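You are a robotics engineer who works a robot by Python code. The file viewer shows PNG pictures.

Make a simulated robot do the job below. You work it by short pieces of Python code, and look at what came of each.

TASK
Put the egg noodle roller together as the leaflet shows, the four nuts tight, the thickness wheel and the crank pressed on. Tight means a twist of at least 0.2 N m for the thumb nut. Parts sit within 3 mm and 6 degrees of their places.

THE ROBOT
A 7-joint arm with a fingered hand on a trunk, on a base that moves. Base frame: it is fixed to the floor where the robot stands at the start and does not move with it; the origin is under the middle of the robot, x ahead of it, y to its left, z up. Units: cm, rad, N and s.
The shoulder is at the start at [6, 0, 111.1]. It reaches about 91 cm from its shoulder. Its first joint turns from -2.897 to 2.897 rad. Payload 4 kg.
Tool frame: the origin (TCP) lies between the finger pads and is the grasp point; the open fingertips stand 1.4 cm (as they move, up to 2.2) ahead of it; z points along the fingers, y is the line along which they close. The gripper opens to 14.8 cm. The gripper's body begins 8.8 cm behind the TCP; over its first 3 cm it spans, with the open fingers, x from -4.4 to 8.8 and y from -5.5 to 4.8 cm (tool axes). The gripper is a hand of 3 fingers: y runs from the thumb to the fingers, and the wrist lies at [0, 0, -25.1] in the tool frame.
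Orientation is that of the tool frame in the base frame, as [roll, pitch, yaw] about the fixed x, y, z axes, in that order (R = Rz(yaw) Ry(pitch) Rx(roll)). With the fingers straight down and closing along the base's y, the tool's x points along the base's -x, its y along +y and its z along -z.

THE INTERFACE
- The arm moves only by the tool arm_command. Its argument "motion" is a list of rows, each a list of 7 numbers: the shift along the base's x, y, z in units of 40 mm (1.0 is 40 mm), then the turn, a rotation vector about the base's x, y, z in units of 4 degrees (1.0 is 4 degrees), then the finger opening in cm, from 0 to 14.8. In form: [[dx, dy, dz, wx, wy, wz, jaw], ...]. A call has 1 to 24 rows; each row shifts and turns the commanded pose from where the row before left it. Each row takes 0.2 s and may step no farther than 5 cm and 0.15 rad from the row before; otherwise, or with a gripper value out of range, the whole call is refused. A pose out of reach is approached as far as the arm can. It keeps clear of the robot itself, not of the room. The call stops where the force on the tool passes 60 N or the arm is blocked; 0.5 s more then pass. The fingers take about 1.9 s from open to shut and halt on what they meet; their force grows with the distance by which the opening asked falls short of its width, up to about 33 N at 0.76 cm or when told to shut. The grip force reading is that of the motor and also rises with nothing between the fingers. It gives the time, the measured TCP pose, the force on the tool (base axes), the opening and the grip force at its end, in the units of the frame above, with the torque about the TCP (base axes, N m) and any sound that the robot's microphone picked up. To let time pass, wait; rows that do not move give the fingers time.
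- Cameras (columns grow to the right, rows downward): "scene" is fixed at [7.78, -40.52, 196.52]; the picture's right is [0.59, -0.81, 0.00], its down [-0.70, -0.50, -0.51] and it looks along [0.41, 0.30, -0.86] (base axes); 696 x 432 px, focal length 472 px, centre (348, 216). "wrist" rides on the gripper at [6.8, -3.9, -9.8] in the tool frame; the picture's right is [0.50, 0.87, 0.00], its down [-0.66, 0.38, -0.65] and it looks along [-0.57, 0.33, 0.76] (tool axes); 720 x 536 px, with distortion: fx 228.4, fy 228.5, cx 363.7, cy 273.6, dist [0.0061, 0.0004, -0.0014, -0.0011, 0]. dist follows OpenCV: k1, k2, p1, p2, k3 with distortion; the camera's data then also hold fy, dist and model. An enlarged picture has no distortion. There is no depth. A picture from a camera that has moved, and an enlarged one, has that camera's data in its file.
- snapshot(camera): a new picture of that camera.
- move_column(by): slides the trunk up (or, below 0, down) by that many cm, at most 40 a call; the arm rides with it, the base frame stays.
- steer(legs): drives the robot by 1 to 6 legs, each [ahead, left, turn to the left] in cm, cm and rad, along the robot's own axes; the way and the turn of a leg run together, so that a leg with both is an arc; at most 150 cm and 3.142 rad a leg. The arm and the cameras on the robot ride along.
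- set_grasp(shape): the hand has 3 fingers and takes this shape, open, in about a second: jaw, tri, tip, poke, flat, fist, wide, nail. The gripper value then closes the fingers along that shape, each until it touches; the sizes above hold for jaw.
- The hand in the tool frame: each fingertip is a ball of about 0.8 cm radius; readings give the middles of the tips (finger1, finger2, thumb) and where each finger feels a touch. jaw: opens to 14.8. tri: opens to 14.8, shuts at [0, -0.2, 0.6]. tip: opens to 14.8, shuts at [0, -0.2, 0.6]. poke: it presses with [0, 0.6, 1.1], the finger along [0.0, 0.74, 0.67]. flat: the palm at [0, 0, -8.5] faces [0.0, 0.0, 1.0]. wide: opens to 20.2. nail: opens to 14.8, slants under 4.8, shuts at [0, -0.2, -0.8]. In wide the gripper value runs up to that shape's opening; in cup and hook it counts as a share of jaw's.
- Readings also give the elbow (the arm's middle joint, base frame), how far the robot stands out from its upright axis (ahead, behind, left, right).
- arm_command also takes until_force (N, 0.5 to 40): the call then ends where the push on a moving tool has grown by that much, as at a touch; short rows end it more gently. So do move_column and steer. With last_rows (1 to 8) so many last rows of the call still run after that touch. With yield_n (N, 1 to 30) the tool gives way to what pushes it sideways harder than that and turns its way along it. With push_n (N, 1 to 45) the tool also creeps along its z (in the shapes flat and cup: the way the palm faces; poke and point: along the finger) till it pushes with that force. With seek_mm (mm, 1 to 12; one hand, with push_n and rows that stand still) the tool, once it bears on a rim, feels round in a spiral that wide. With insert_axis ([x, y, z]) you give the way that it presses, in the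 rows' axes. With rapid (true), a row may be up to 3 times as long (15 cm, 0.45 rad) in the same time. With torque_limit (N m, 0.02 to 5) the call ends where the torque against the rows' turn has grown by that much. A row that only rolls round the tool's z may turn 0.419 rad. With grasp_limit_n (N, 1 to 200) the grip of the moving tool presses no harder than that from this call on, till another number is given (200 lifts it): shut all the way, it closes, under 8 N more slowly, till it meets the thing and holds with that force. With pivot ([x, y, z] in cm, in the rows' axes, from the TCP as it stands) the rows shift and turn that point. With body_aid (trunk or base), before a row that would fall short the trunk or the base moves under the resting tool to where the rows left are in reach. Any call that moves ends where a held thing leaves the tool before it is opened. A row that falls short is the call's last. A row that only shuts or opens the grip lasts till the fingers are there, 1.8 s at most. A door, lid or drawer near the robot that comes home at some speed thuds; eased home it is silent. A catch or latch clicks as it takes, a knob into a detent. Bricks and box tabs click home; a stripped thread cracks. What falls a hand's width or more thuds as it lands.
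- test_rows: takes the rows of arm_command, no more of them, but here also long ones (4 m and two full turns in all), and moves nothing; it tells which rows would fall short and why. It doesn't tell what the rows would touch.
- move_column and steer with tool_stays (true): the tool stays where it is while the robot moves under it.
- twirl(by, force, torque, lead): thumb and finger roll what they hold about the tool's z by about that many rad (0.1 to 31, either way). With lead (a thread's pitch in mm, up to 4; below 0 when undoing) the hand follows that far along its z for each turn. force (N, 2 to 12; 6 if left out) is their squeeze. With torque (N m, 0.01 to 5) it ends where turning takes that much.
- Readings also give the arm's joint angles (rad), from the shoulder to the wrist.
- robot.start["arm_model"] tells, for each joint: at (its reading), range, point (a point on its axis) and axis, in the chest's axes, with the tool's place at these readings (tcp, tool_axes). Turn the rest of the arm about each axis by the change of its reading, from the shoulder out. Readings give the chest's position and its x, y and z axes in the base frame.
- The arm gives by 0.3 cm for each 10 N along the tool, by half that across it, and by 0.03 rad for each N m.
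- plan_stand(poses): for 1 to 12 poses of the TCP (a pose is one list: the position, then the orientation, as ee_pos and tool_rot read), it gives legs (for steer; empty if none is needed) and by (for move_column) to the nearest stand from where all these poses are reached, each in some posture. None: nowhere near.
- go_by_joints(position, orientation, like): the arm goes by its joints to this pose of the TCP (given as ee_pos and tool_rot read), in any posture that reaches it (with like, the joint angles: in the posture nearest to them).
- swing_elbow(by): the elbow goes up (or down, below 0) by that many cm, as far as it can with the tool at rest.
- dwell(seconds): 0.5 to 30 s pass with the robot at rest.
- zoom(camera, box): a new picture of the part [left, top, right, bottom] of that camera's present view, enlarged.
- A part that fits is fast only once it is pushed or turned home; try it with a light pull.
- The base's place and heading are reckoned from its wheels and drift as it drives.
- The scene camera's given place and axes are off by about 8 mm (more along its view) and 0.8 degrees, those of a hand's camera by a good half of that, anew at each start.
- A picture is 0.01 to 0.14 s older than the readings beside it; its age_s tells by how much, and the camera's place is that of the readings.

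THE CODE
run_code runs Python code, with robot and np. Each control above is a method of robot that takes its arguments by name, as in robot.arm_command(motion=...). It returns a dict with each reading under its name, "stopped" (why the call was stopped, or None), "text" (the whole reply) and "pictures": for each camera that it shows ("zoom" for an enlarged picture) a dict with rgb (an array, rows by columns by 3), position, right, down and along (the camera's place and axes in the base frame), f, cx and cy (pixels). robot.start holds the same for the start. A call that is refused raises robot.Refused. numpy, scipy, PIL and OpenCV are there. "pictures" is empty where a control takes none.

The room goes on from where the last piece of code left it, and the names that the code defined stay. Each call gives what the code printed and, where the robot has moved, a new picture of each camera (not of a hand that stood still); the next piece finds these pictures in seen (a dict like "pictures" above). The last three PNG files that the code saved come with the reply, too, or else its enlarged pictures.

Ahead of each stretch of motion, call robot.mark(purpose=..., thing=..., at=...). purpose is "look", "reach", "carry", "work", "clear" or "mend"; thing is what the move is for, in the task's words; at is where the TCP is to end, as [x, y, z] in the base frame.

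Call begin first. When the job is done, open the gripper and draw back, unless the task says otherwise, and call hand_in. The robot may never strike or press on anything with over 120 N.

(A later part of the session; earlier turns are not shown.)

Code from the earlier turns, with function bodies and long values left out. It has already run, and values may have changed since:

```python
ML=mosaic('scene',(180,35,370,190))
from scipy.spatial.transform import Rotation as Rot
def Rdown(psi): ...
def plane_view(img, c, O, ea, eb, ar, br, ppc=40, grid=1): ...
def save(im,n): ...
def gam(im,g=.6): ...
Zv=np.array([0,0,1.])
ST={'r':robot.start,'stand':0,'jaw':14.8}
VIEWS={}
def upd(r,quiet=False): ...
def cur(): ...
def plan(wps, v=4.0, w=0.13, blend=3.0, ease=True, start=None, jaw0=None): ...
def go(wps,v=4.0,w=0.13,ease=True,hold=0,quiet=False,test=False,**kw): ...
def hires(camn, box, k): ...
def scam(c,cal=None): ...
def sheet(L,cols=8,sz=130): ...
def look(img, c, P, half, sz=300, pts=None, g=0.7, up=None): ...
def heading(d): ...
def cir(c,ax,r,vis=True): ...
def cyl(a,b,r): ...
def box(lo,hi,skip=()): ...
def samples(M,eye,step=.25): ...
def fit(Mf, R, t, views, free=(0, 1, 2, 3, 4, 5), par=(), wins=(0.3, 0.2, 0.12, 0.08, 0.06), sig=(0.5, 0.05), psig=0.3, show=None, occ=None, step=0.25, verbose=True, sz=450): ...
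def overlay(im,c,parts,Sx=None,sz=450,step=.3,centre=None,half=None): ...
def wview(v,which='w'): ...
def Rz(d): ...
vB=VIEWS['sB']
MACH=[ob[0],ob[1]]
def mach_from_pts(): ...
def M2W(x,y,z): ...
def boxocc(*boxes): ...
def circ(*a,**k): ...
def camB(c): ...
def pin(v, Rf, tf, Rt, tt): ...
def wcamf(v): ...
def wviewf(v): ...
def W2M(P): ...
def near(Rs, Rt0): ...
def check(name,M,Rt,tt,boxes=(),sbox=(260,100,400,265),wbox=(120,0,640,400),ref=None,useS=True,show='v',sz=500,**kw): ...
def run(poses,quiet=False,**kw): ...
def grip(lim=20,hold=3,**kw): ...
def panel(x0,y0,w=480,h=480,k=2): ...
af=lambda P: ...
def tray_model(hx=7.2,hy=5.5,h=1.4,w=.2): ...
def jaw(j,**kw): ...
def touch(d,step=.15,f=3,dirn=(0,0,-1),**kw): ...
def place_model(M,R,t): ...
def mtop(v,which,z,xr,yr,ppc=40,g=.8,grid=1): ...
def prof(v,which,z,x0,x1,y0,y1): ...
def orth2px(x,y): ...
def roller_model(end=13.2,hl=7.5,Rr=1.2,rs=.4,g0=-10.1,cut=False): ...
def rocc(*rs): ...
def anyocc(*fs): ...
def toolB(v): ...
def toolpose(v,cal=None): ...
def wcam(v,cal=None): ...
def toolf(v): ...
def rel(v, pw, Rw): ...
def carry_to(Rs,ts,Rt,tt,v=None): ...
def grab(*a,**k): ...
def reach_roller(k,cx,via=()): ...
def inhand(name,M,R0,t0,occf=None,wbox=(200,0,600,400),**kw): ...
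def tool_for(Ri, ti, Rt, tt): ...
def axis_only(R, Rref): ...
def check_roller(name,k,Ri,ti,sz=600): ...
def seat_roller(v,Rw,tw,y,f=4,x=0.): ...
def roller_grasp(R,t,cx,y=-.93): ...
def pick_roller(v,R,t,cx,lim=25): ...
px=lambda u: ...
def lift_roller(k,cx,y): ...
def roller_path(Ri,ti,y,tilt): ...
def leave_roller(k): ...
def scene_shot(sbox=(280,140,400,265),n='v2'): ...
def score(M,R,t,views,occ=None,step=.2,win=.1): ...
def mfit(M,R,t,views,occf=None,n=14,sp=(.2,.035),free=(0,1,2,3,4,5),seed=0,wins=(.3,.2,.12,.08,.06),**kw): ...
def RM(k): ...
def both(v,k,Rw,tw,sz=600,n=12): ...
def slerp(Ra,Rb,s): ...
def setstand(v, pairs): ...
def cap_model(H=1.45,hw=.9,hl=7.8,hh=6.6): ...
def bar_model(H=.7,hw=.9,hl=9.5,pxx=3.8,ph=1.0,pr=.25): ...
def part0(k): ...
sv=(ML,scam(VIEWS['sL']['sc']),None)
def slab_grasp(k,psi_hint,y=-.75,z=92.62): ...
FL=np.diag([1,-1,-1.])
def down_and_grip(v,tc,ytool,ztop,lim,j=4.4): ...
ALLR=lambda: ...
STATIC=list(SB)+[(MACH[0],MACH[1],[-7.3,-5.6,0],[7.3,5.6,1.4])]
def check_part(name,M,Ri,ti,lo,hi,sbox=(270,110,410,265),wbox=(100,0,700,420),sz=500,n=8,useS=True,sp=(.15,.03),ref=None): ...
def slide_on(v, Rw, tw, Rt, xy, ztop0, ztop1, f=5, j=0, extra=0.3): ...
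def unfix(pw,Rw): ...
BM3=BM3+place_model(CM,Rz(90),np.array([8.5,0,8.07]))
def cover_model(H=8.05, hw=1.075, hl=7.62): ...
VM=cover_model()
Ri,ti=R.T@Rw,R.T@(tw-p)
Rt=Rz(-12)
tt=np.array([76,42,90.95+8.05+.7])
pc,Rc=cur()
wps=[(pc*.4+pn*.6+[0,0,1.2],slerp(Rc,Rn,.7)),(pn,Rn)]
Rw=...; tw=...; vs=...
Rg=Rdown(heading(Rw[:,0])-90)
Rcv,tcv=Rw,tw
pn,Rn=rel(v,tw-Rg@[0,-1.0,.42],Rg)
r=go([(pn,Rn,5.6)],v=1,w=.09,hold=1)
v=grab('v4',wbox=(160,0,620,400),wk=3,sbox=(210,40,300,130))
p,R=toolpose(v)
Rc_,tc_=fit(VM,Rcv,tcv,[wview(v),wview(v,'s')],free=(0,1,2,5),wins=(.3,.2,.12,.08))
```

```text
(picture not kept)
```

```python
p,R=cur()
r=upd(robot.arm_command(motion=[[0,0,-.09/4,0,0,0,5.0]]+[[0,0,0,0,0,0,0]]*6,grasp_limit_n=8));ST['jaw']=0;print(r['fingertips'])
v=grab('v5',wbox=(160,0,620,400),wk=3,sbox=(210,40,300,130));p,R=toolpose(v)
vs=[wview(v),wview(v,'s')];Rw,tw=mfit(VM,Rcv,tcv,vs,n=8,sp=(.15,.05))
Ri,ti=R.T@Rw,R.T@(tw-p);print(ti,np.degrees(Rot.from_matrix(Ri@FL).as_rotvec()))
print('tips in cover frame',[(Ri.T@(np.array(f)-ti)).round(2) for f in ST['r']['fingertips']])
save(np.hstack([overlay(a,b,[(VM,Rw,tw)],c,400,.4) for a,b,c in vs]),'v')
```

```text
t=196.9 p [75.7, 41.46, 99.23] psi -102.2 tilt 0.1 F [0.0, -0.2, -0.4] T [0.03, -0.01, -0.01] w 2.66 g 7.9 
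    mean force: [-0.1, 0.0, -0.01]
    touch: [[1.28, 0.39, 0.33], [-0.96, 0.4, 0.34], [-0.02, -1.74, 0.58]]
    joints allow a turn about the tool's z of: [1.92, -5.76]
[[1.28, 0.98, 0.32], [-1.02, 0.95, 0.36], [0.01, -2.43, 0.63]]
scores [495, 494, 493, 493, 493, 397, 236, 126] spread of best 3 [0. 0. 0.]
[ 0.05 -0.66  0.23] [-2.91 -0.24  0.2 ]
tips in cover frame [array([ 1.24, -1.63, -0.17]), array([-1.06, -1.6 , -0.22]), array([-0.04,  1.79, -0.31])]
at 197 s; pictures: scene, wrist, v.png
```

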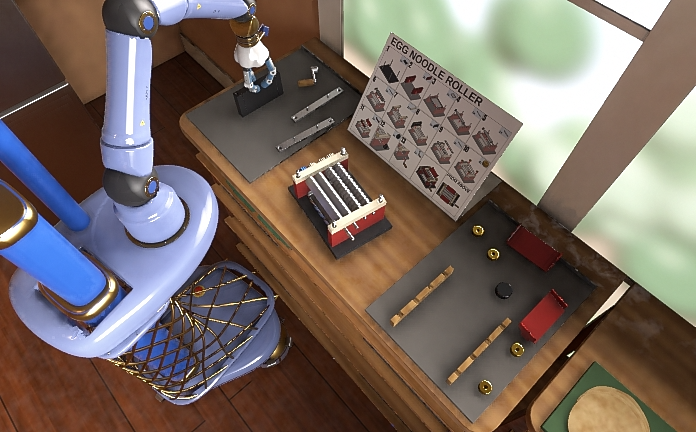

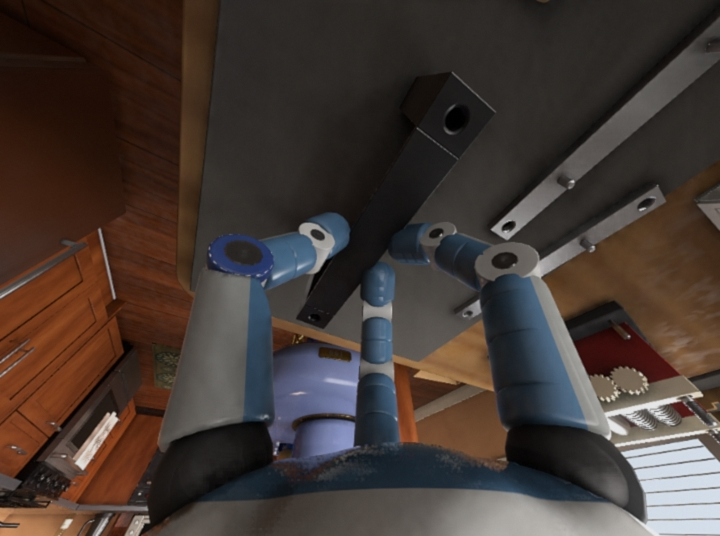

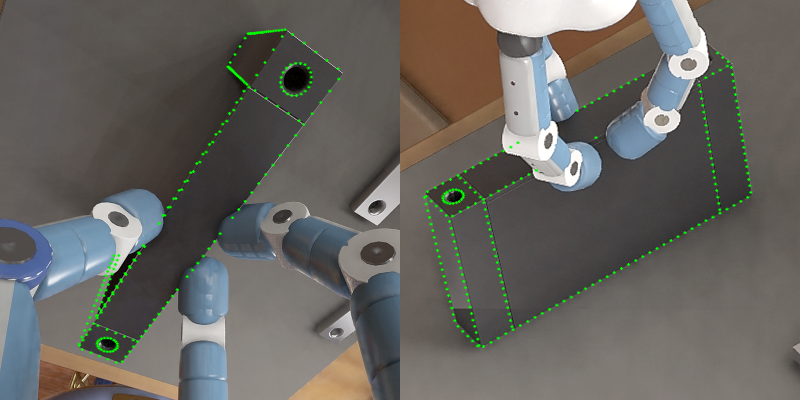

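```python
robot.mark(purpose='carry',thing='gear cover',at=M2W(-11.9,0,9.2).tolist())
p,Rc=cur();r=run([(p+[0,0,d],Rc,0) for d in(.15,.5,1,1.5,1.5,1.5)]);print(r['fingertips'])
v=grab('v6',wbox=(160,0,620,400),wk=3,sbox=(210,40,300,130));p,R=toolpose(v)
vs=[wview(v),wview(v,'s')];Rw,tw=mfit(VM,R@Ri,p+R@ti,vs,n=8,sp=(.15,.05))
Ri,ti=R.T@Rw,R.T@(tw-p);print(ti,np.degrees(Rot.from_matrix(Ri@FL).as_rotvec()))
print('tips in cover frame',[(Ri.T@(np.array(f)-ti)).round(2) for f in ST['r']['fingertips']])
```

```text
t=198.4 p [75.73, 41.55, 100.94] psi -102.2 tilt 0.1 F [-0.1, 0.3, -0.7] T [-0.01, -0.01, 0.0] w 2.61 g 7.8 
    mean force: [0.09, 0.2, -0.99]
    touch: [[1.27, 0.38, 0.43], [-0.9, 0.41, 0.44], [0.02, -1.7, 0.55]]
    joints allow a turn about the tool's z of: [1.92, -5.76]
[[1.28, 0.98, 0.32], [-0.93, 1.01, 0.43], [0.01, -2.43, 0.63]]
scores [465, 465, 465, 465, 464, 464, 464, 463] spread of best 3 [0. 0. 0.]
[ 0.07 -0.65  0.26] [-2.81  0.04 -0.34]
tips in cover frame [array([ 1.2 , -1.63, -0.14]), array([-1.01, -1.64, -0.25]), array([-0.05,  1.8 , -0.29])]
at 198 s; pictures: scene, wrist, v.png
```

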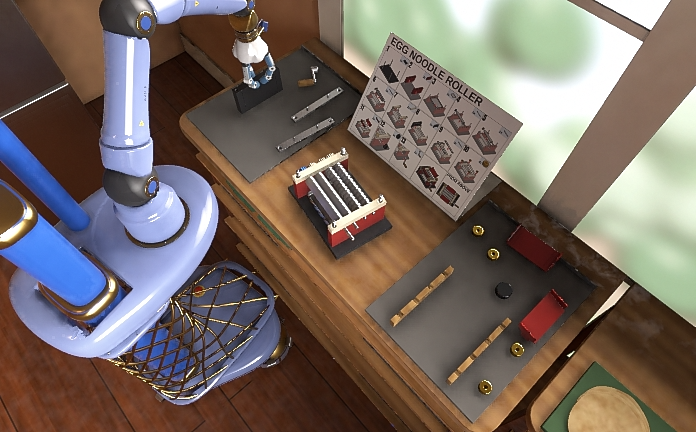

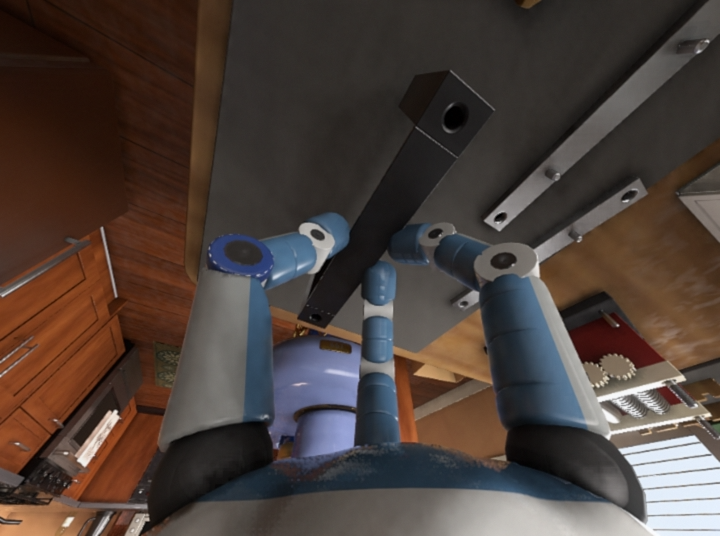

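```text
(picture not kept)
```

```python
RtC=MACH[0]@Rz(-90)
pb,Rb=unfix(*tool_for(Ri,ti,RtC,M2W(-11.15,0,8.7+8.05)));p,R=cur()
wps=[([74,39,104],Rdown(-75)),([68.5,27,108],Rdown(10)),(pb+[1.5,4,.8],slerp(Rdown(10),Rb,.9)),(pb,Rb)];go(wps,test=True)
r=go(wps,v=3,w=.135);print(r['fingertips'],r['joint angles'])
v,Rw,tw=check_part('v7',VM,Ri,ti,[-7.6,-1.1,-8.05],[7.6,1.1,0],sbox=(260,100,390,240),wbox=(0,0,640,420),ref=BM3)
for s in(-1,1): print('hole bottom',W2M(tw+Rw@[s*6.73,0,-8.05]),'top',W2M(tw+Rw@[s*6.73,0,0]))
```

```text
25 every row is in reach
fingertips at the last pose, as now bent (base frame): [[63.5, 12.7, 108.3], [65.5, 11.9, 108.2], [63.5, 9.0, 108.2]]
t=203.7 p [64.35, 11.37, 108.8] psi 69.1 tilt 2.7 F [-0.3, -0.4, -1.1] T [-0.03, -0.01, 0.01] w 2.56 g 8.1 
    touch: [[1.19, 0.34, 0.3], [-0.84, 0.37, 0.4], [0.01, -1.81, 0.65]]
    joints allow a turn about the tool's z of: [4.887, -1.396]
[[1.19, 0.93, 0.34], [-0.93, 1.01, 0.43], [0.02, -2.3, 0.68]] [0.483, 0.209, -0.059, 1.775, -0.037, 1.145, -1.724]
fit: n 360 inl 0.94 t [60.23  0.31 92.08] dt [0.25 0.19 0.47] drot [ 0.    0.   -0.11] par [] sd [0.01, 0.01, 0.01, 0.06]
scores [438, 438, 437, 437, 436, 436, 435, 259] spread of best 3 [0. 0. 0.]
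in tool [ 0.06 -0.62  0.25] [-0.33 -0.8  -0.22]
hole bottom [-10.9    6.63   8.52] top [-10.83   6.49  16.57]
hole bottom [-10.71  -6.83   8.29] top [-10.64  -6.97  16.33]
at 204 s; pictures: scene, wrist, v.png
```

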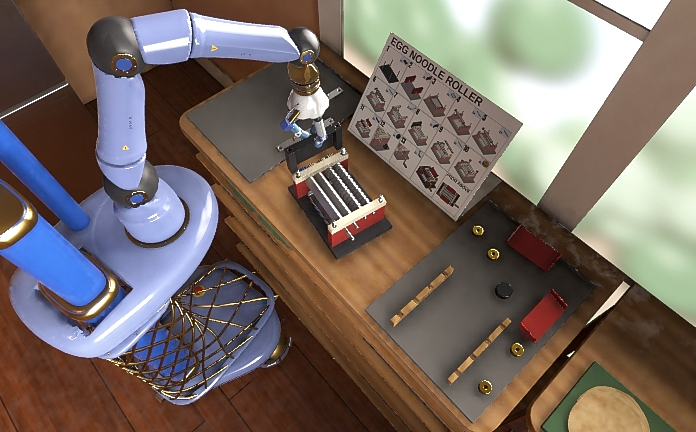

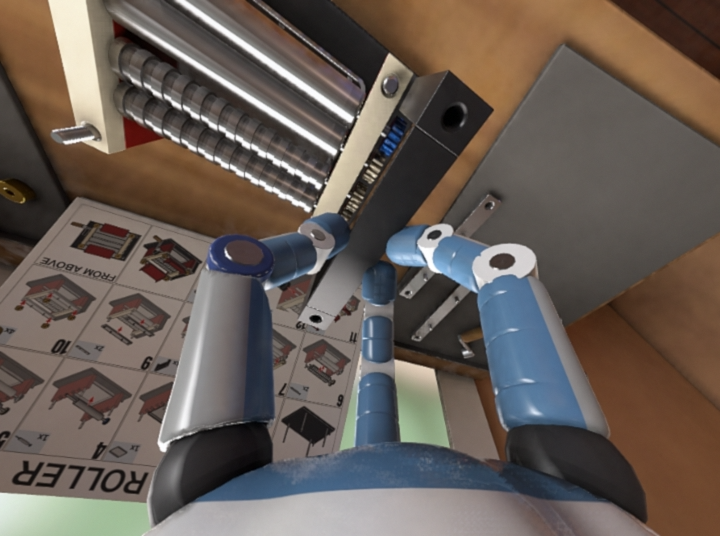

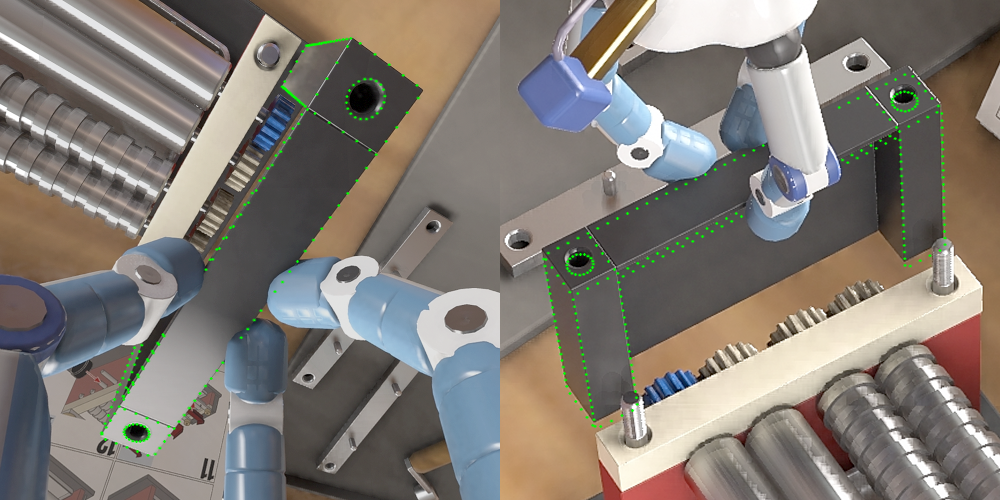

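```python
def mach_model(Hs=6.57,Hc=8.07,Hp=10.62,caps=(-1,1)):
    M=box([-12.5,-8.48,-1.5],[12.5,8.48,0])
    for sx in(-1,1):
        M+=place_model(box([-7.78,-.89,-Hs],[7.78,.89,0],skip=[(0,-1,1),(0,1,1),(1,-1,1),(1,1,1)]),Rz(90),np.array([sx*8.5,0,Hs]))
        M+=place_model(box([-7.8,-.9,Hs-Hc],[7.8,.9,0])+[cir([s*6.6,0,0],Zv,.58) for s in(-1,1)],Rz(90),np.array([sx*8.5,0,Hc]))
        for sy in(-1,1): M+=[cyl([sx*8.5,sy*6.6,Hc+.2],[sx*8.5,sy*6.6,Hp-.25],.4),cir([sx*8.5,sy*6.6,Hp],Zv,.27)]
    return M
def mocc(dz=0.):
    return anyocc(boxocc(*[(R_,t_,np.array(lo),np.array(hi)) for R_,t_,lo,hi in STATIC]),ALLR())
v0=VIEWS['v0']
o=fit(mach_model,*MACH,[(v0['si'],scam(v0['sc']),None)],free=(0,1,5),par=(6.57,8.07,10.62),occ=mocc(),step=.15,wins=(.2,.15,.1,.07,.05),show='v',sz=700)
ocv=anyocc(mocc(),boxocc((Rw,tw,[-7.8,-1.3,-8.3],[7.8,1.3,.2])))
v=VIEWS['v7']
o2=fit(mach_model,*MACH,[wview(v)],free=(0,1,2,5),par=(6.57,8.07,10.62),occ=ocv,step=.15,wins=(.4,.3,.2,.15,.1,.07,.05),show='v2',sz=700)
```

```text
fit: n 1466 inl 0.88 t [60.04  0.17 91.61] dt [0.06 0.05 0.  ] drot [0. 0. 0.] par [ 6.37  8.28 10.59] sd [0.01, 0.01, 0.04, 0.04, 0.03, 0.06]
fit: n 424 inl 0.96 t [60.22  0.31 91.83] dt [0.23 0.19 0.22] drot [ 0.   0.  -0.1] par [ 6.78  8.31 10.68] sd [0.01, 0.01, 0.06, 0.04, 0.06, 0.06, 0.07]
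at 204 s; pictures: v.png, v2.png
```

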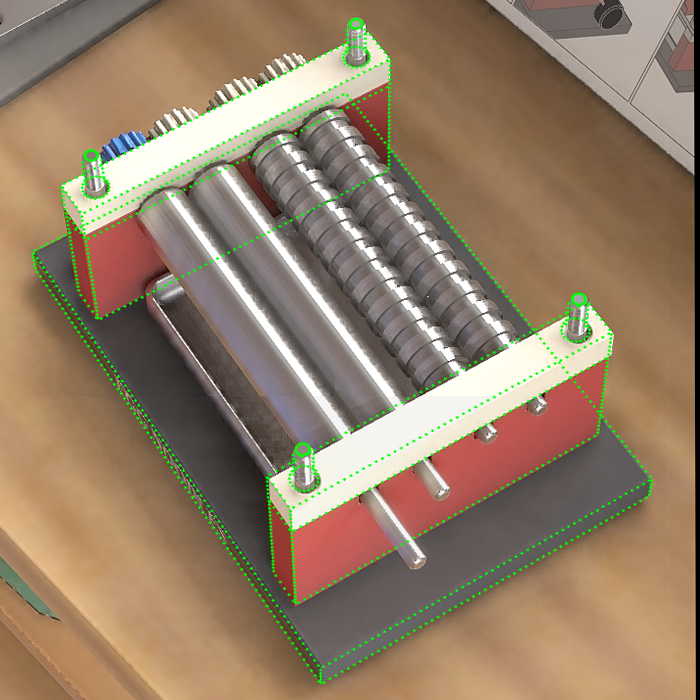

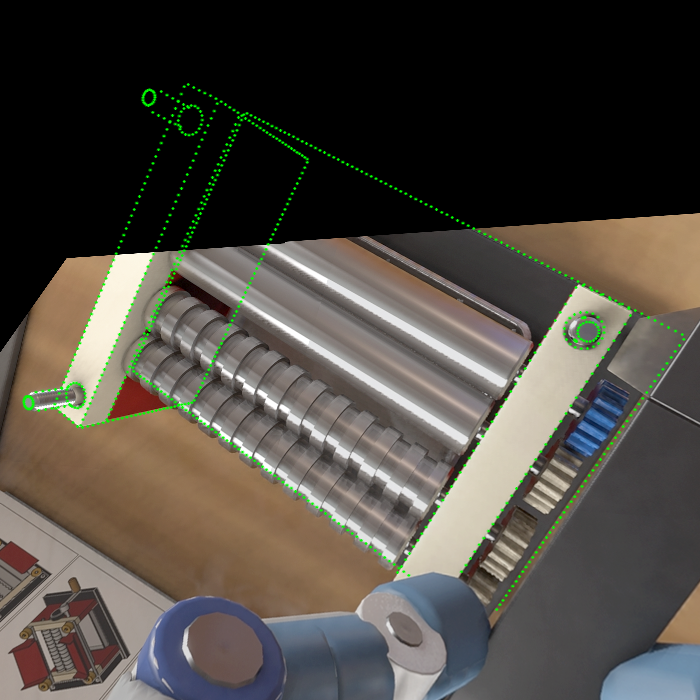

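```python
cs=scam(v0['sc']);X_,Y_=MACH[0][:,0],MACH[0][:,1]
o1=plane_view(gam(v0['si'],.9),cs,M2W(9.4,0,0),Y_,Zv,(-9,9),(4.5,9),60)
o2=plane_view(gam(v0['si'],.9),cs,M2W(-7.6,0,0),Y_,Zv,(-9,9),(4.5,9),60)
im,c=hires('wrist',(40,40,200,180),6);c=dict(wcam(dict(v,wc=c)))
o3=plane_view(gam(im,.9),c,M2W(7.6,0,0)+[.23,.19,.22],Y_,Zv,(-9,9),(4.5,9),60)
cs4=scam(VIEWS['c0']['sc']);o4=plane_view(gam(VIEWS['c0']['si'],.9),cs4,M2W(9.4,0,0),Y_,Zv,(-9,9),(4.5,9),60)
save(np.vstack([o1,o4,o2,o3]),'v')
```

```text
at 204 s; pictures: v.png
```

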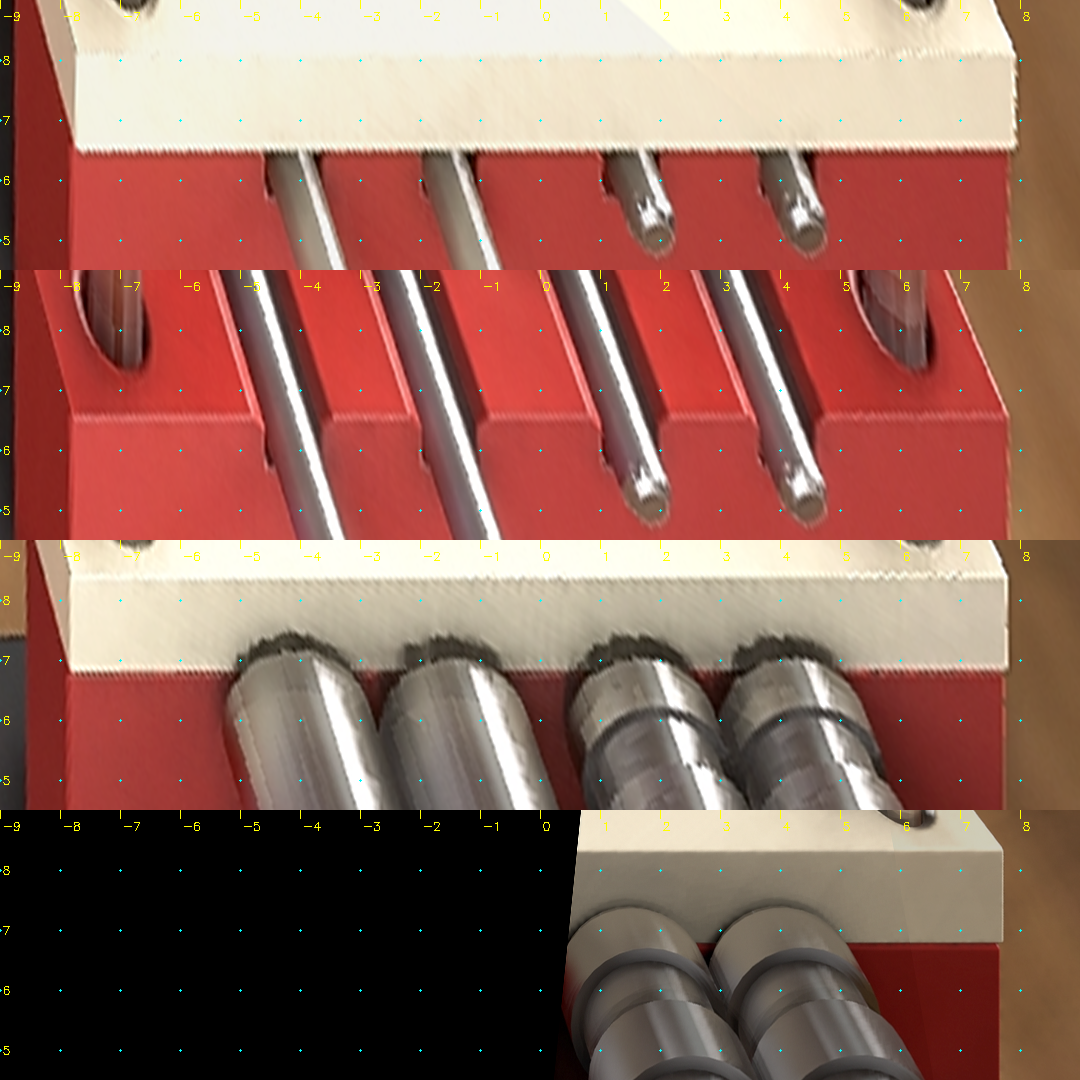

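```python
HS,HC,HP=6.67,8.22,10.65
SIDES=[(MACH[0]@Rz(90),M2W(s*8.5,0,HS)) for s in(-1,1)];CAPS=[(MACH[0]@Rz(90),M2W(s*8.5,0,HC)) for s in(-1,1)]
STATIC=[(*s,[-7.75,-.86,-6.65],[7.75,.86,-.03]) for s in SIDES]+[(*s,[-7.75,-.86,-1.55],[7.75,.86,-.03]) for s in CAPS]+[(MACH[0],MACH[1],[-7.3,-5.6,0],[7.3,5.6,1.4])]
PLACED=[(MACH[0],M2W(0,y,6.2)) for y in(-4.1,-1.5,1.5,4.1)]
BM4=mach_model(HS,HC,HP)
Rf,tf=fit(BM4,*MACH,[wview(v)],free=(0,1,2,5),occ=ocv,step=.15,wins=(.4,.3,.2,.15,.1,.07,.05));pin(v,Rf,tf,*MACH)
p,R=toolf(v)
for vs in([wviewf(v)],[wview(v,'s')],[wviewf(v),wview(v,'s')]):
    Rw,tw=mfit(VM,R@Ri,p+R@ti,vs,lambda R,t:mocc(),n=6,sp=(.1,.02),sig=(.15,.05))
    print([W2M(tw+Rw@[s*6.73,0,z]) for z in(-8.05,0) for s in(-1,1)])
save(np.hstack([overlay(a,b,[(VM,Rw,tw)],c,500,.4) for a,b,c in vs]),'v')
```

```text
fit: n 468 inl 0.98 t [60.22  0.31 91.92] dt [0.23 0.19 0.31] drot [ 0.    0.   -0.12] par [] sd [0.01, 0.01, 0.01, 0.04]
scores [288, 287, 287, 287, 287, 286] spread of best 3 [0. 0. 0.]
[array([-10.89,   6.65,   8.68]), array([-10.71,  -6.81,   8.42]), array([-10.84,   6.49,  16.73]), array([-10.66,  -6.96,  16.47])]
scores [336, 336, 335, 335, 333, 301] spread of best 3 [0.01 0.01 0.02]
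[array([-11.01,   6.63,   8.79]), array([-10.81,  -6.83,   8.59]), array([-10.93,   6.51,  16.84]), array([-10.74,  -6.95,  16.64])]
scores [469, 468, 468, 467, 467, 466] spread of best 3 [0. 0. 0.]
[array([-10.9 ,   6.64,   8.68]), array([-10.72,  -6.82,   8.43]), array([-10.84,   6.49,  16.72]), array([-10.66,  -6.96,  16.48])]
at 204 s; pictures: v.png
```

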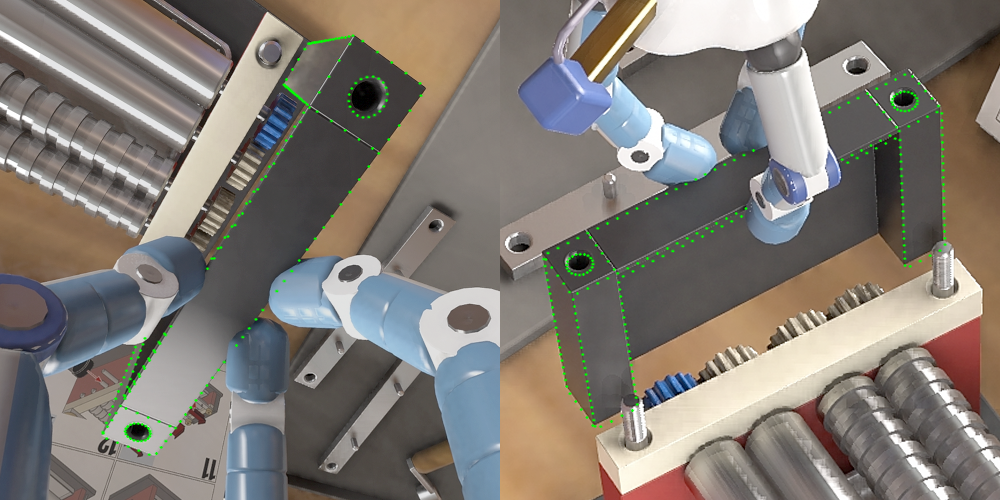

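```python
def pins(px,py,ph):
    M=[]
    for sy in(-1,1): M+=[cyl([px,sy*py,.2],[px,sy*py,ph-.2],.3),cir([px,sy*py,0],Zv,.3,'near'),cir([px,sy*py,ph],Zv,.19)]
    return M
vs=[wviewf(VIEWS[k]) for k in('a4','a5')]+[(vB['si'],scam(vB['sc']),None)]
o=fit(pins,*MACH,vs,free=(),par=(-11.1,6.72,2.4),wins=(.15,.1,.07,.05),step=.08)
L=[]
for k in('a4','a5','c2','C1p'):
    vv=VIEWS[k];P=samples(pins(*o[2]),MACH[0].T@(wcamf(vv)['position']-MACH[1]),.15)[0]@MACH[0].T+MACH[1]
    L.append((k,look(vv['wi'],wcamf(vv),M2W(-11.1,6.72,1.5),1.5,200,P,.5)[0]))
save(sheet(L,4,200),'v')
```

```text
fit: n 332 inl 0.92 t [59.99  0.12 91.61] dt [0. 0. 0.] drot [0. 0. 0.] par [-11.07   6.71   2.4 ] sd [0.01, 0.01, 0.9]
at 204 s; pictures: v.png
```

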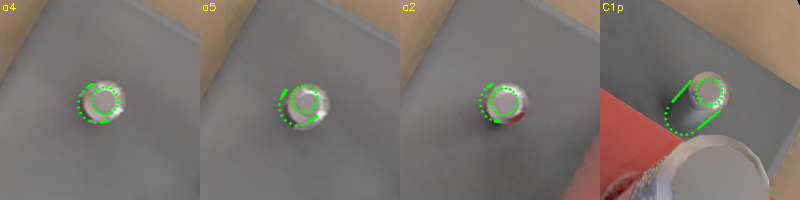

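```python
FIX=v['fix'];tw=tw+MACH[0]@[-.04,0,0]
pn,Rn=carry_to(Rw,tw,RtC,M2W(-11.05,0,8.2+8.05),v)
mid=plan([(pn,Rn)],v=.3,w=.015,ease=False)[0]
dz=np.cumsum([.4,.6,.8,.8,.8,.8,.6,.4,.3,.25,.25,.25,.25,.25,.2]);print(dz[-1])
r=run(mid+[(pn-[0,0,d],Rn,0) for d in dz],until_force=2.5);print('bottom at',8.2-(pn[2]-r['ee_pos'][2]),r['fingertips'])
im,c=scene_shot((270,130,370,230),'v')
```

```text
6.95
t=208.1 p [64.58, 11.46, 101.33] psi 68.3 tilt 3.1 F [0.6, -0.4, -0.3] T [-0.02, -0.01, 0.02] w 2.5 g 8.0 
    touch: [[1.22, 0.4, 0.34], [-0.91, 0.43, 0.43], [0.0, -1.8, 0.66]]
    joints allow a turn about the tool's z of: [5.585, -1.396]
bottom at 1.0887625242741699 [[1.19, 0.93, 0.34], [-0.93, 1.01, 0.43], [-0.03, -2.36, 0.63]]
at 208 s; pictures: scene, wrist, v.png
```

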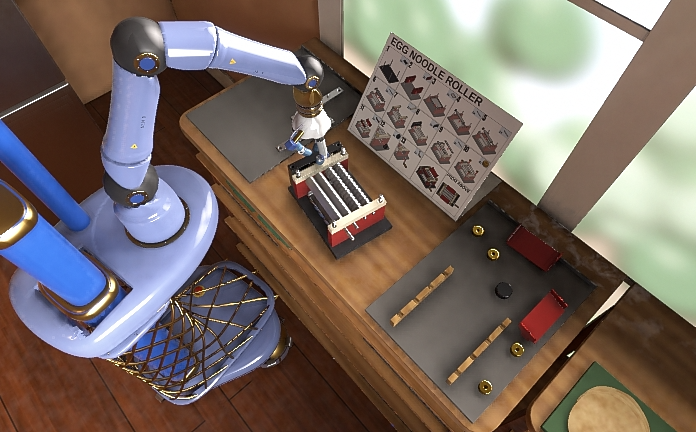

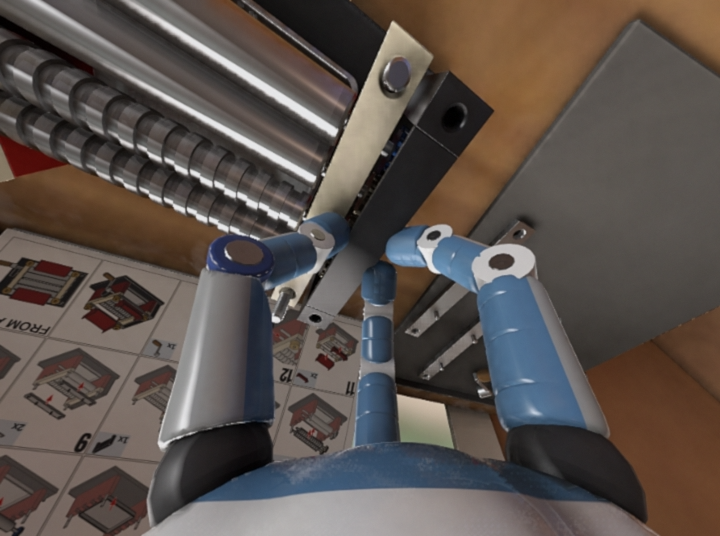

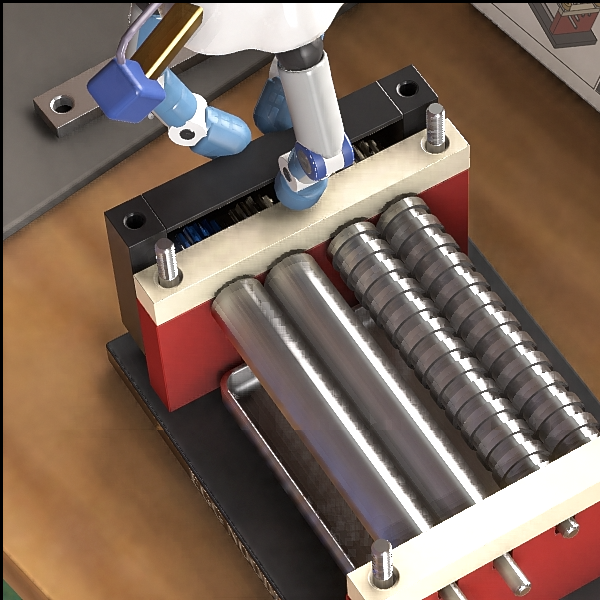

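```python
Rb0,tb0=part0('barB');c0v=VIEWS['c0']
ims=[plane_view(gam(c0v['wi'],.7),wcam(c0v),tb0,Rb0[:,0],Rb0[:,1],(-10.5,10.5),(-1.8,1.8),55),
     plane_view(gam(ML,.7),sv[1],tb0,Rb0[:,0],Rb0[:,1],(-10.5,10.5),(-1.8,1.8),55),
     plane_view(gam(ML,.7),sv[1],tb0,Rb0[:,0],Zv,(-10.5,10.5),(-2.5,2),55)]
Rb0,tb0=part0('barA')
ims+=[plane_view(gam(ML,.7),sv[1],tb0,Rb0[:,0],Rb0[:,1],(-10.5,10.5),(-1.8,1.8),55),plane_view(gam(ML,.7),sv[1],tb0-Rb0[:,1]*1.05,Rb0[:,0],Zv,(-10.5,10.5),(-1.5,1),55)]
save(np.vstack(ims),'v')
```

```text
at 208 s; pictures: v.png
```

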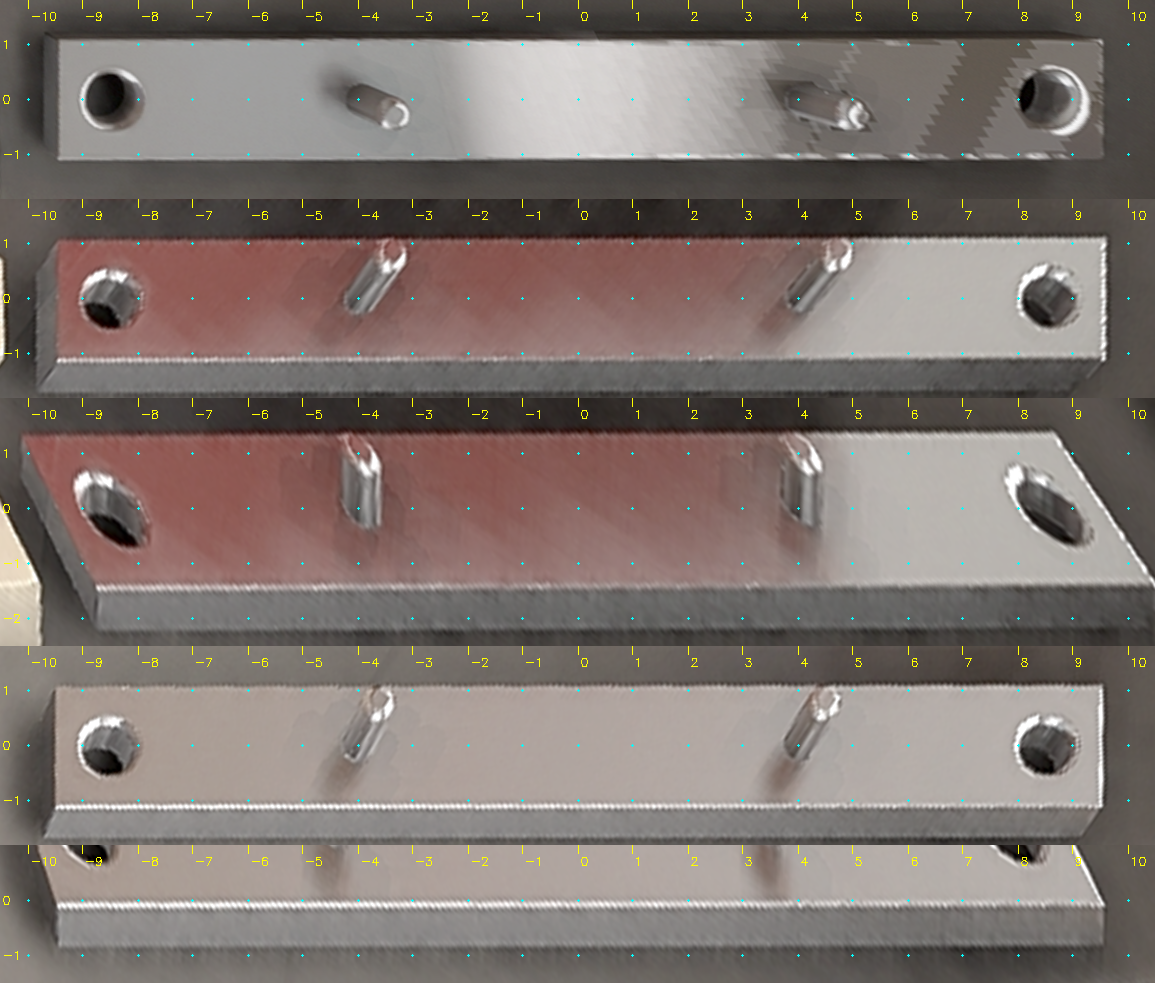

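```python
def bar_model(H=.78,hw=1.09,hl=9.5,pxx=4.0,ph=1.05,pr=.26):
    M=box([-hl,-hw,-H],[hl,hw,0])+[cir([s*8.5,0,0],Zv,.58) for s in(-1,1)]
    for s in(-1,1): M+=[cyl([s*pxx,0,.05],[s*pxx,0,ph-.15],pr),cir([s*pxx,0,ph],Zv,pr-.1)]
    return M
AM_=bar_model()
robot.mark(purpose='clear',thing='gear cover',at=[66,14,106])
p,R=cur();r=run([(p,R,3.6),(p+[0,0,.1],R,4.4),(p+[0,0,.4],R,5.2)]);
p,R=cur();r=go([(p+[0,0,3],R,7),(p+[2,3,5],None,12)],v=2.5)
r=upd(robot.set_grasp(shape='nail'));ST['jaw']=14.8;print(r['fingertips'])
pb,Rb=slab_grasp('barA',70,y=-.6,z=95)
robot.mark(purpose='reach',thing='tie bar',at=[pb[0],pb[1],91.5])
r=go([(pb+[-1,-1,5],Rb,6),(pb,Rb,3.6)],v=2.5,hold=1);print(r['fingertips'])
v=grab('n0',wbox=(160,0,620,420),wk=4,sbox=(255,70,400,265))
save(v['si'][:700],'v');save(v['wi'][500:1500,300:1400],'v2')
```

```text
t=210.1 p [64.47, 11.42, 101.82] psi 68.3 tilt 3.1 F [-0.1, 0.1, 0.4] T [-0.03, 0.02, -0.02] w 5.21 g 0.1 
    joints allow a turn about the tool's z of: [5.585, -1.396]
t=211.8 p [66.49, 14.5, 106.64] psi 68.3 tilt 3.1 F [0.5, 0.1, 1.5] T [0.01, 0.0, 0.0] w 10.83 g 0.0 
    joints allow a turn about the tool's z of: [5.585, -1.396]
t=212.7 p [66.48, 14.49, 106.62] psi 68.3 tilt 3.1 F [-0.3, -0.6, -0.7] T [-0.01, -0.04, 0.01] w 14.7 g 0.1 
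[[7.15, 4.14, 0.59], [-7.08, 4.15, 0.6], [0.02, -8.18, 0.62]]
t=215.2 p [74.36, 23.57, 95.05] psi 71.8 tilt 0.2 F [0.5, -1.1, -0.5] T [0.01, 0.0, -0.02] w 4.36 g 0.1 
    joints allow a turn about the tool's z of: [5.236, -2.269]
[[2.15, 1.28, -0.79], [-2.17, 1.37, -0.95], [0.04, -2.99, -0.61]]
at 215 s; pictures: scene, wrist, v.png, v2.png
```

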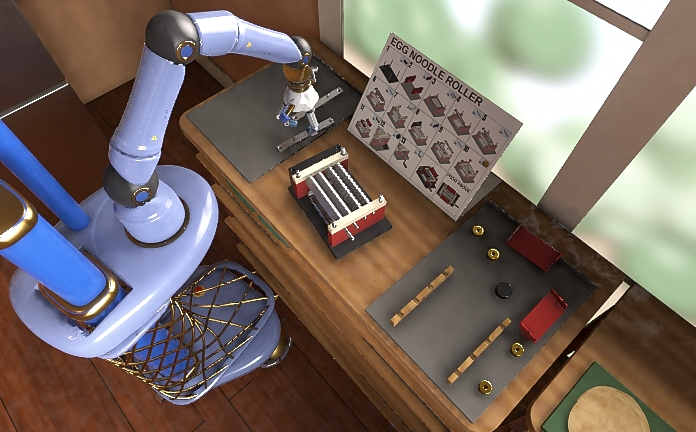

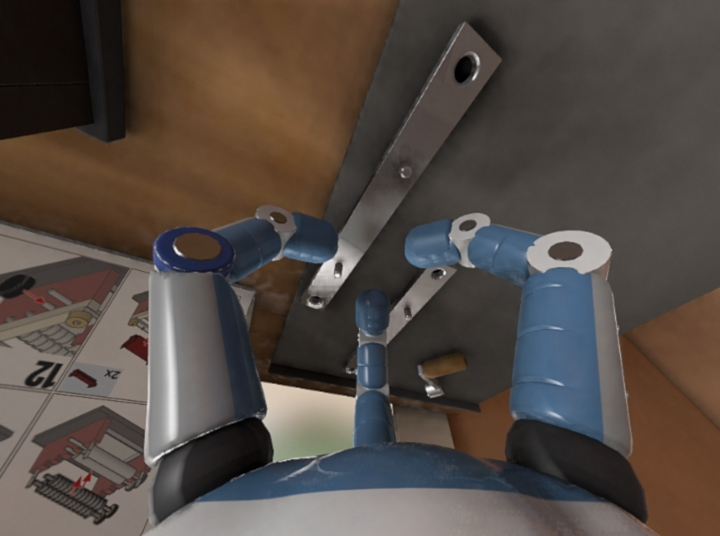

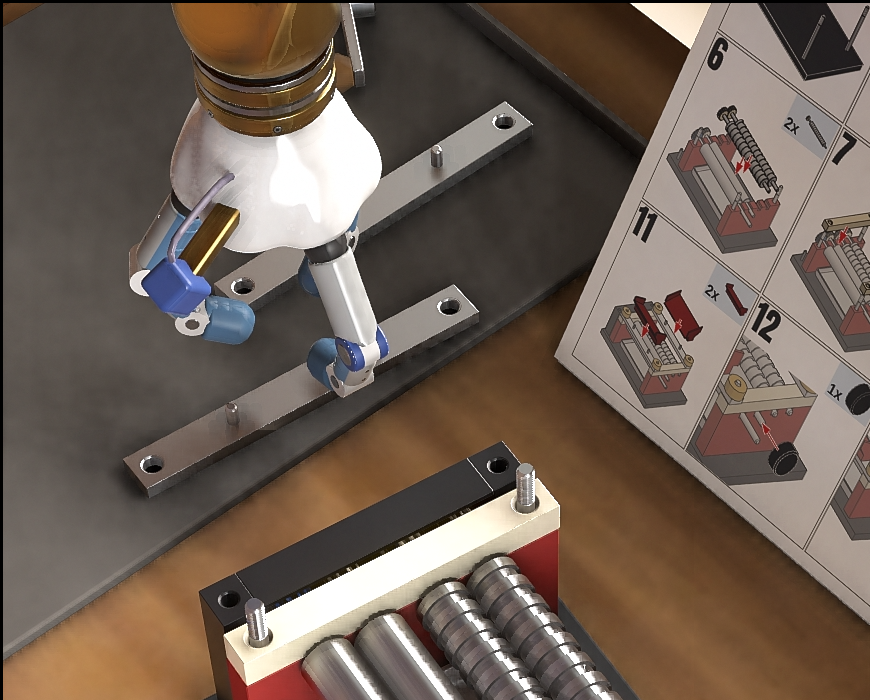

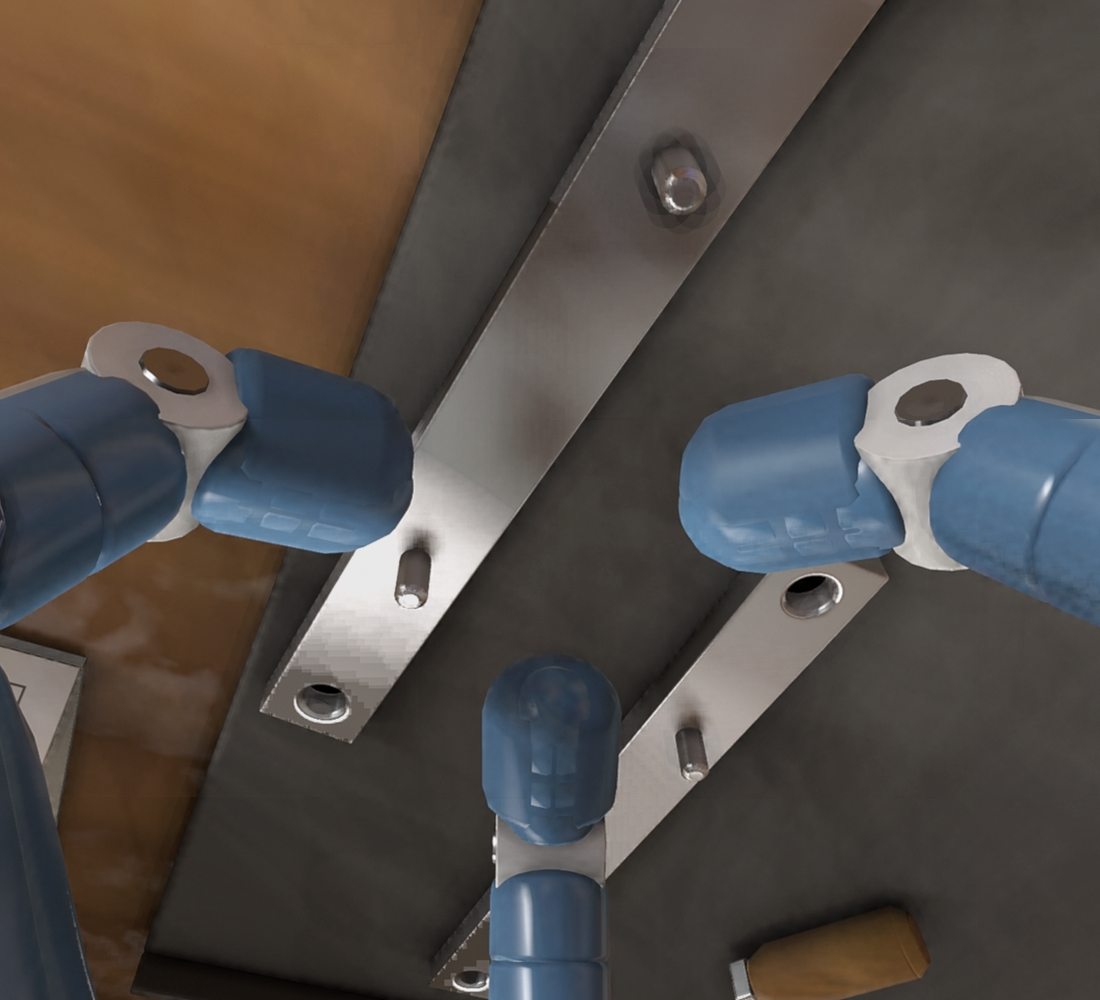

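```python
r=upd(robot.dwell(seconds=.5));print(r['fingertips'])
v=grab('n1',wbox=(160,0,620,420),wk=3)
Rc_,tc_=fit(AM_,*part0('barA'),[wview(v)],free=(0,1,2,5),wins=(.3,.2,.12,.08),show='v',sz=400);p,R=toolpose(v);print(R.T@(tc_-p),heading(R[:,0])-heading(Rc_[:,0]))
COV=(RtC,M2W(-11.05,0,8.05))
o=fit(VM,*COV,[(VIEWS['n0']['si'],scam(VIEWS['n0']['sc']),None)],free=(2,),occ=mocc(),wins=(.3,.2,.1,.06));print(W2M(o[1]))
```

```text
t=216.0 p [74.36, 23.56, 95.07] psi 71.8 tilt 0.2 F [0.4, -1.2, 0.2] T [0.01, -0.01, 0.01] w 3.61 g 0.1 
    mean force: [0.13, 0.23, -0.02]
[[2.15, 1.28, -0.79], [-2.08, 1.33, -0.8], [0.04, -2.6, -0.85]]
fit: n 301 inl 0.92 t [74.21 22.65 91.68] dt [ 0.18  0.11 -0.03] drot [ 0.    0.   -0.03] par [] sd [0.01, 0.01, 0.03, 0.05]
[-0.04 -0.39  3.44] 179.78744246747186
fit: n 224 inl 0.94 t [64.   10.41 99.76] dt [0.   0.   0.09] drot [0. 0. 0.] par [] sd [0.02]
[-11.05  -0.     8.14]
at 216 s; pictures: scene, wrist, v.png
```

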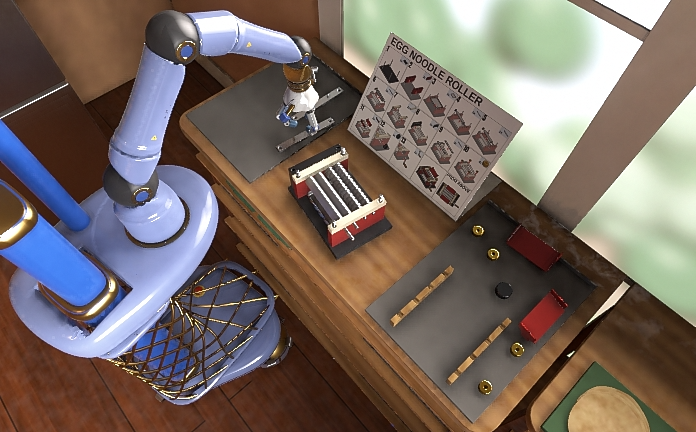

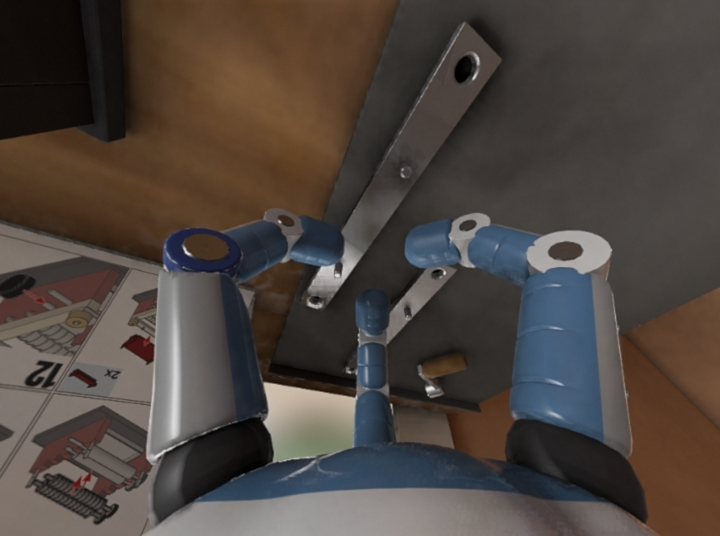

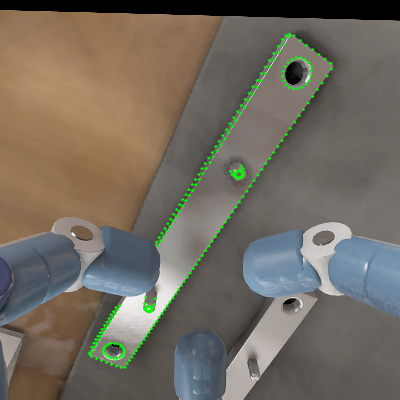

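```python
d=R.T@(tc_-p)-[0,-.75,0];pc,Rc=cur();pn=pc+Rc@[d[0],d[1],0]
r=run([(pn-[0,0,z],Rc,4.7) for z in(.3,.9,1.6,2.3,2.8,3.1)]);print(r['fingertips'])
v=grab('n2',wbox=(160,0,620,420),wk=3)
Rc_,tc_=fit(AM_,Rc_,tc_,[wview(v)],free=(0,1,2,5),wins=(.3,.2,.12,.08));p,R=toolpose(v);print(R.T@(tc_-p))
r=touch(1.6,.15,3);print(r['fingertips'])
```

```text
t=217.5 p [74.36, 23.84, 92.07] psi 71.8 tilt 0.2 F [0.3, 0.2, 0.4] T [0.0, 0.03, 0.01] w 4.73 g 0.0 
    joints allow a turn about the tool's z of: [5.236, -2.269]
[[2.66, 1.63, -0.78], [-2.74, 1.49, -0.76], [0.01, -3.08, -0.79]]
fit: n 324 inl 0.83 t [74.1  22.77 91.61] dt [-0.11  0.12 -0.07] drot [ 0.    0.   -0.02] par [] sd [0.01, 0.01, 0.02, 0.04]
[ 0.   -0.7   0.35]
t=220.1 p [74.57, 23.84, 90.81] psi 71.8 tilt 0.2 F [0.0, -1.0, 0.4] T [0.04, -0.03, 0.01] w 4.79 g 0.1 STOP: stopped in row 11: the force on the tool changed by as much as was asked; the commanded pose now lies on the row's line, as far along as the tool got
    touch: [-, [-2.33, 1.4, 0.04], -]
    joints allow a turn about the tool's z of: [5.236, -2.269]
[[2.66, 1.63, -0.78], [-2.74, 1.49, -0.76], [0.01, -3.08, -0.79]]
at 220 s; pictures: scene, wrist, v.png
```

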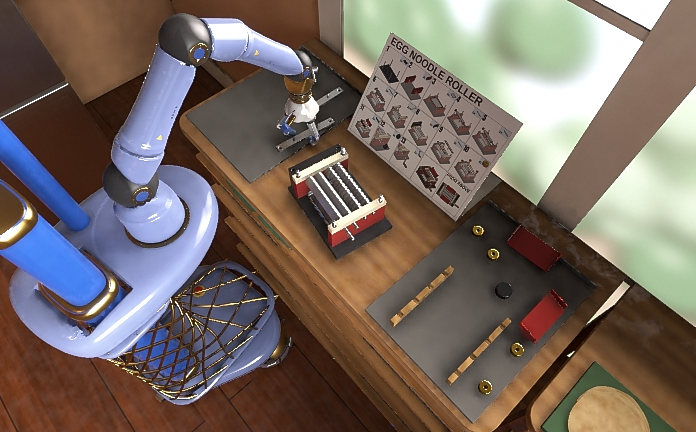

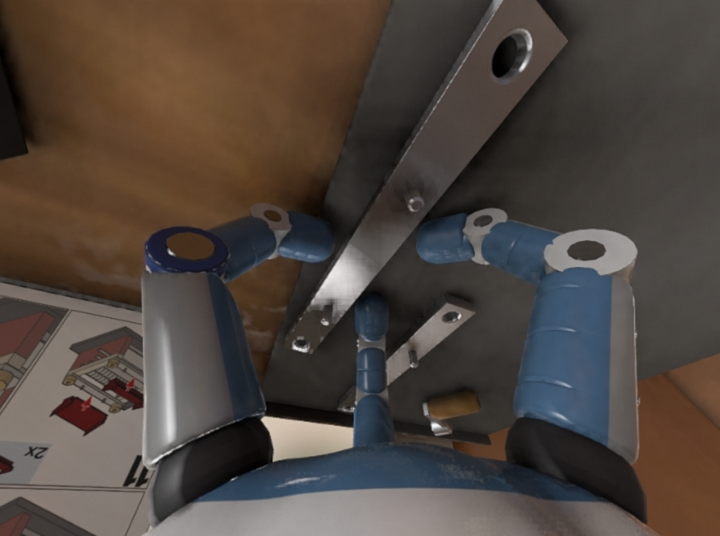

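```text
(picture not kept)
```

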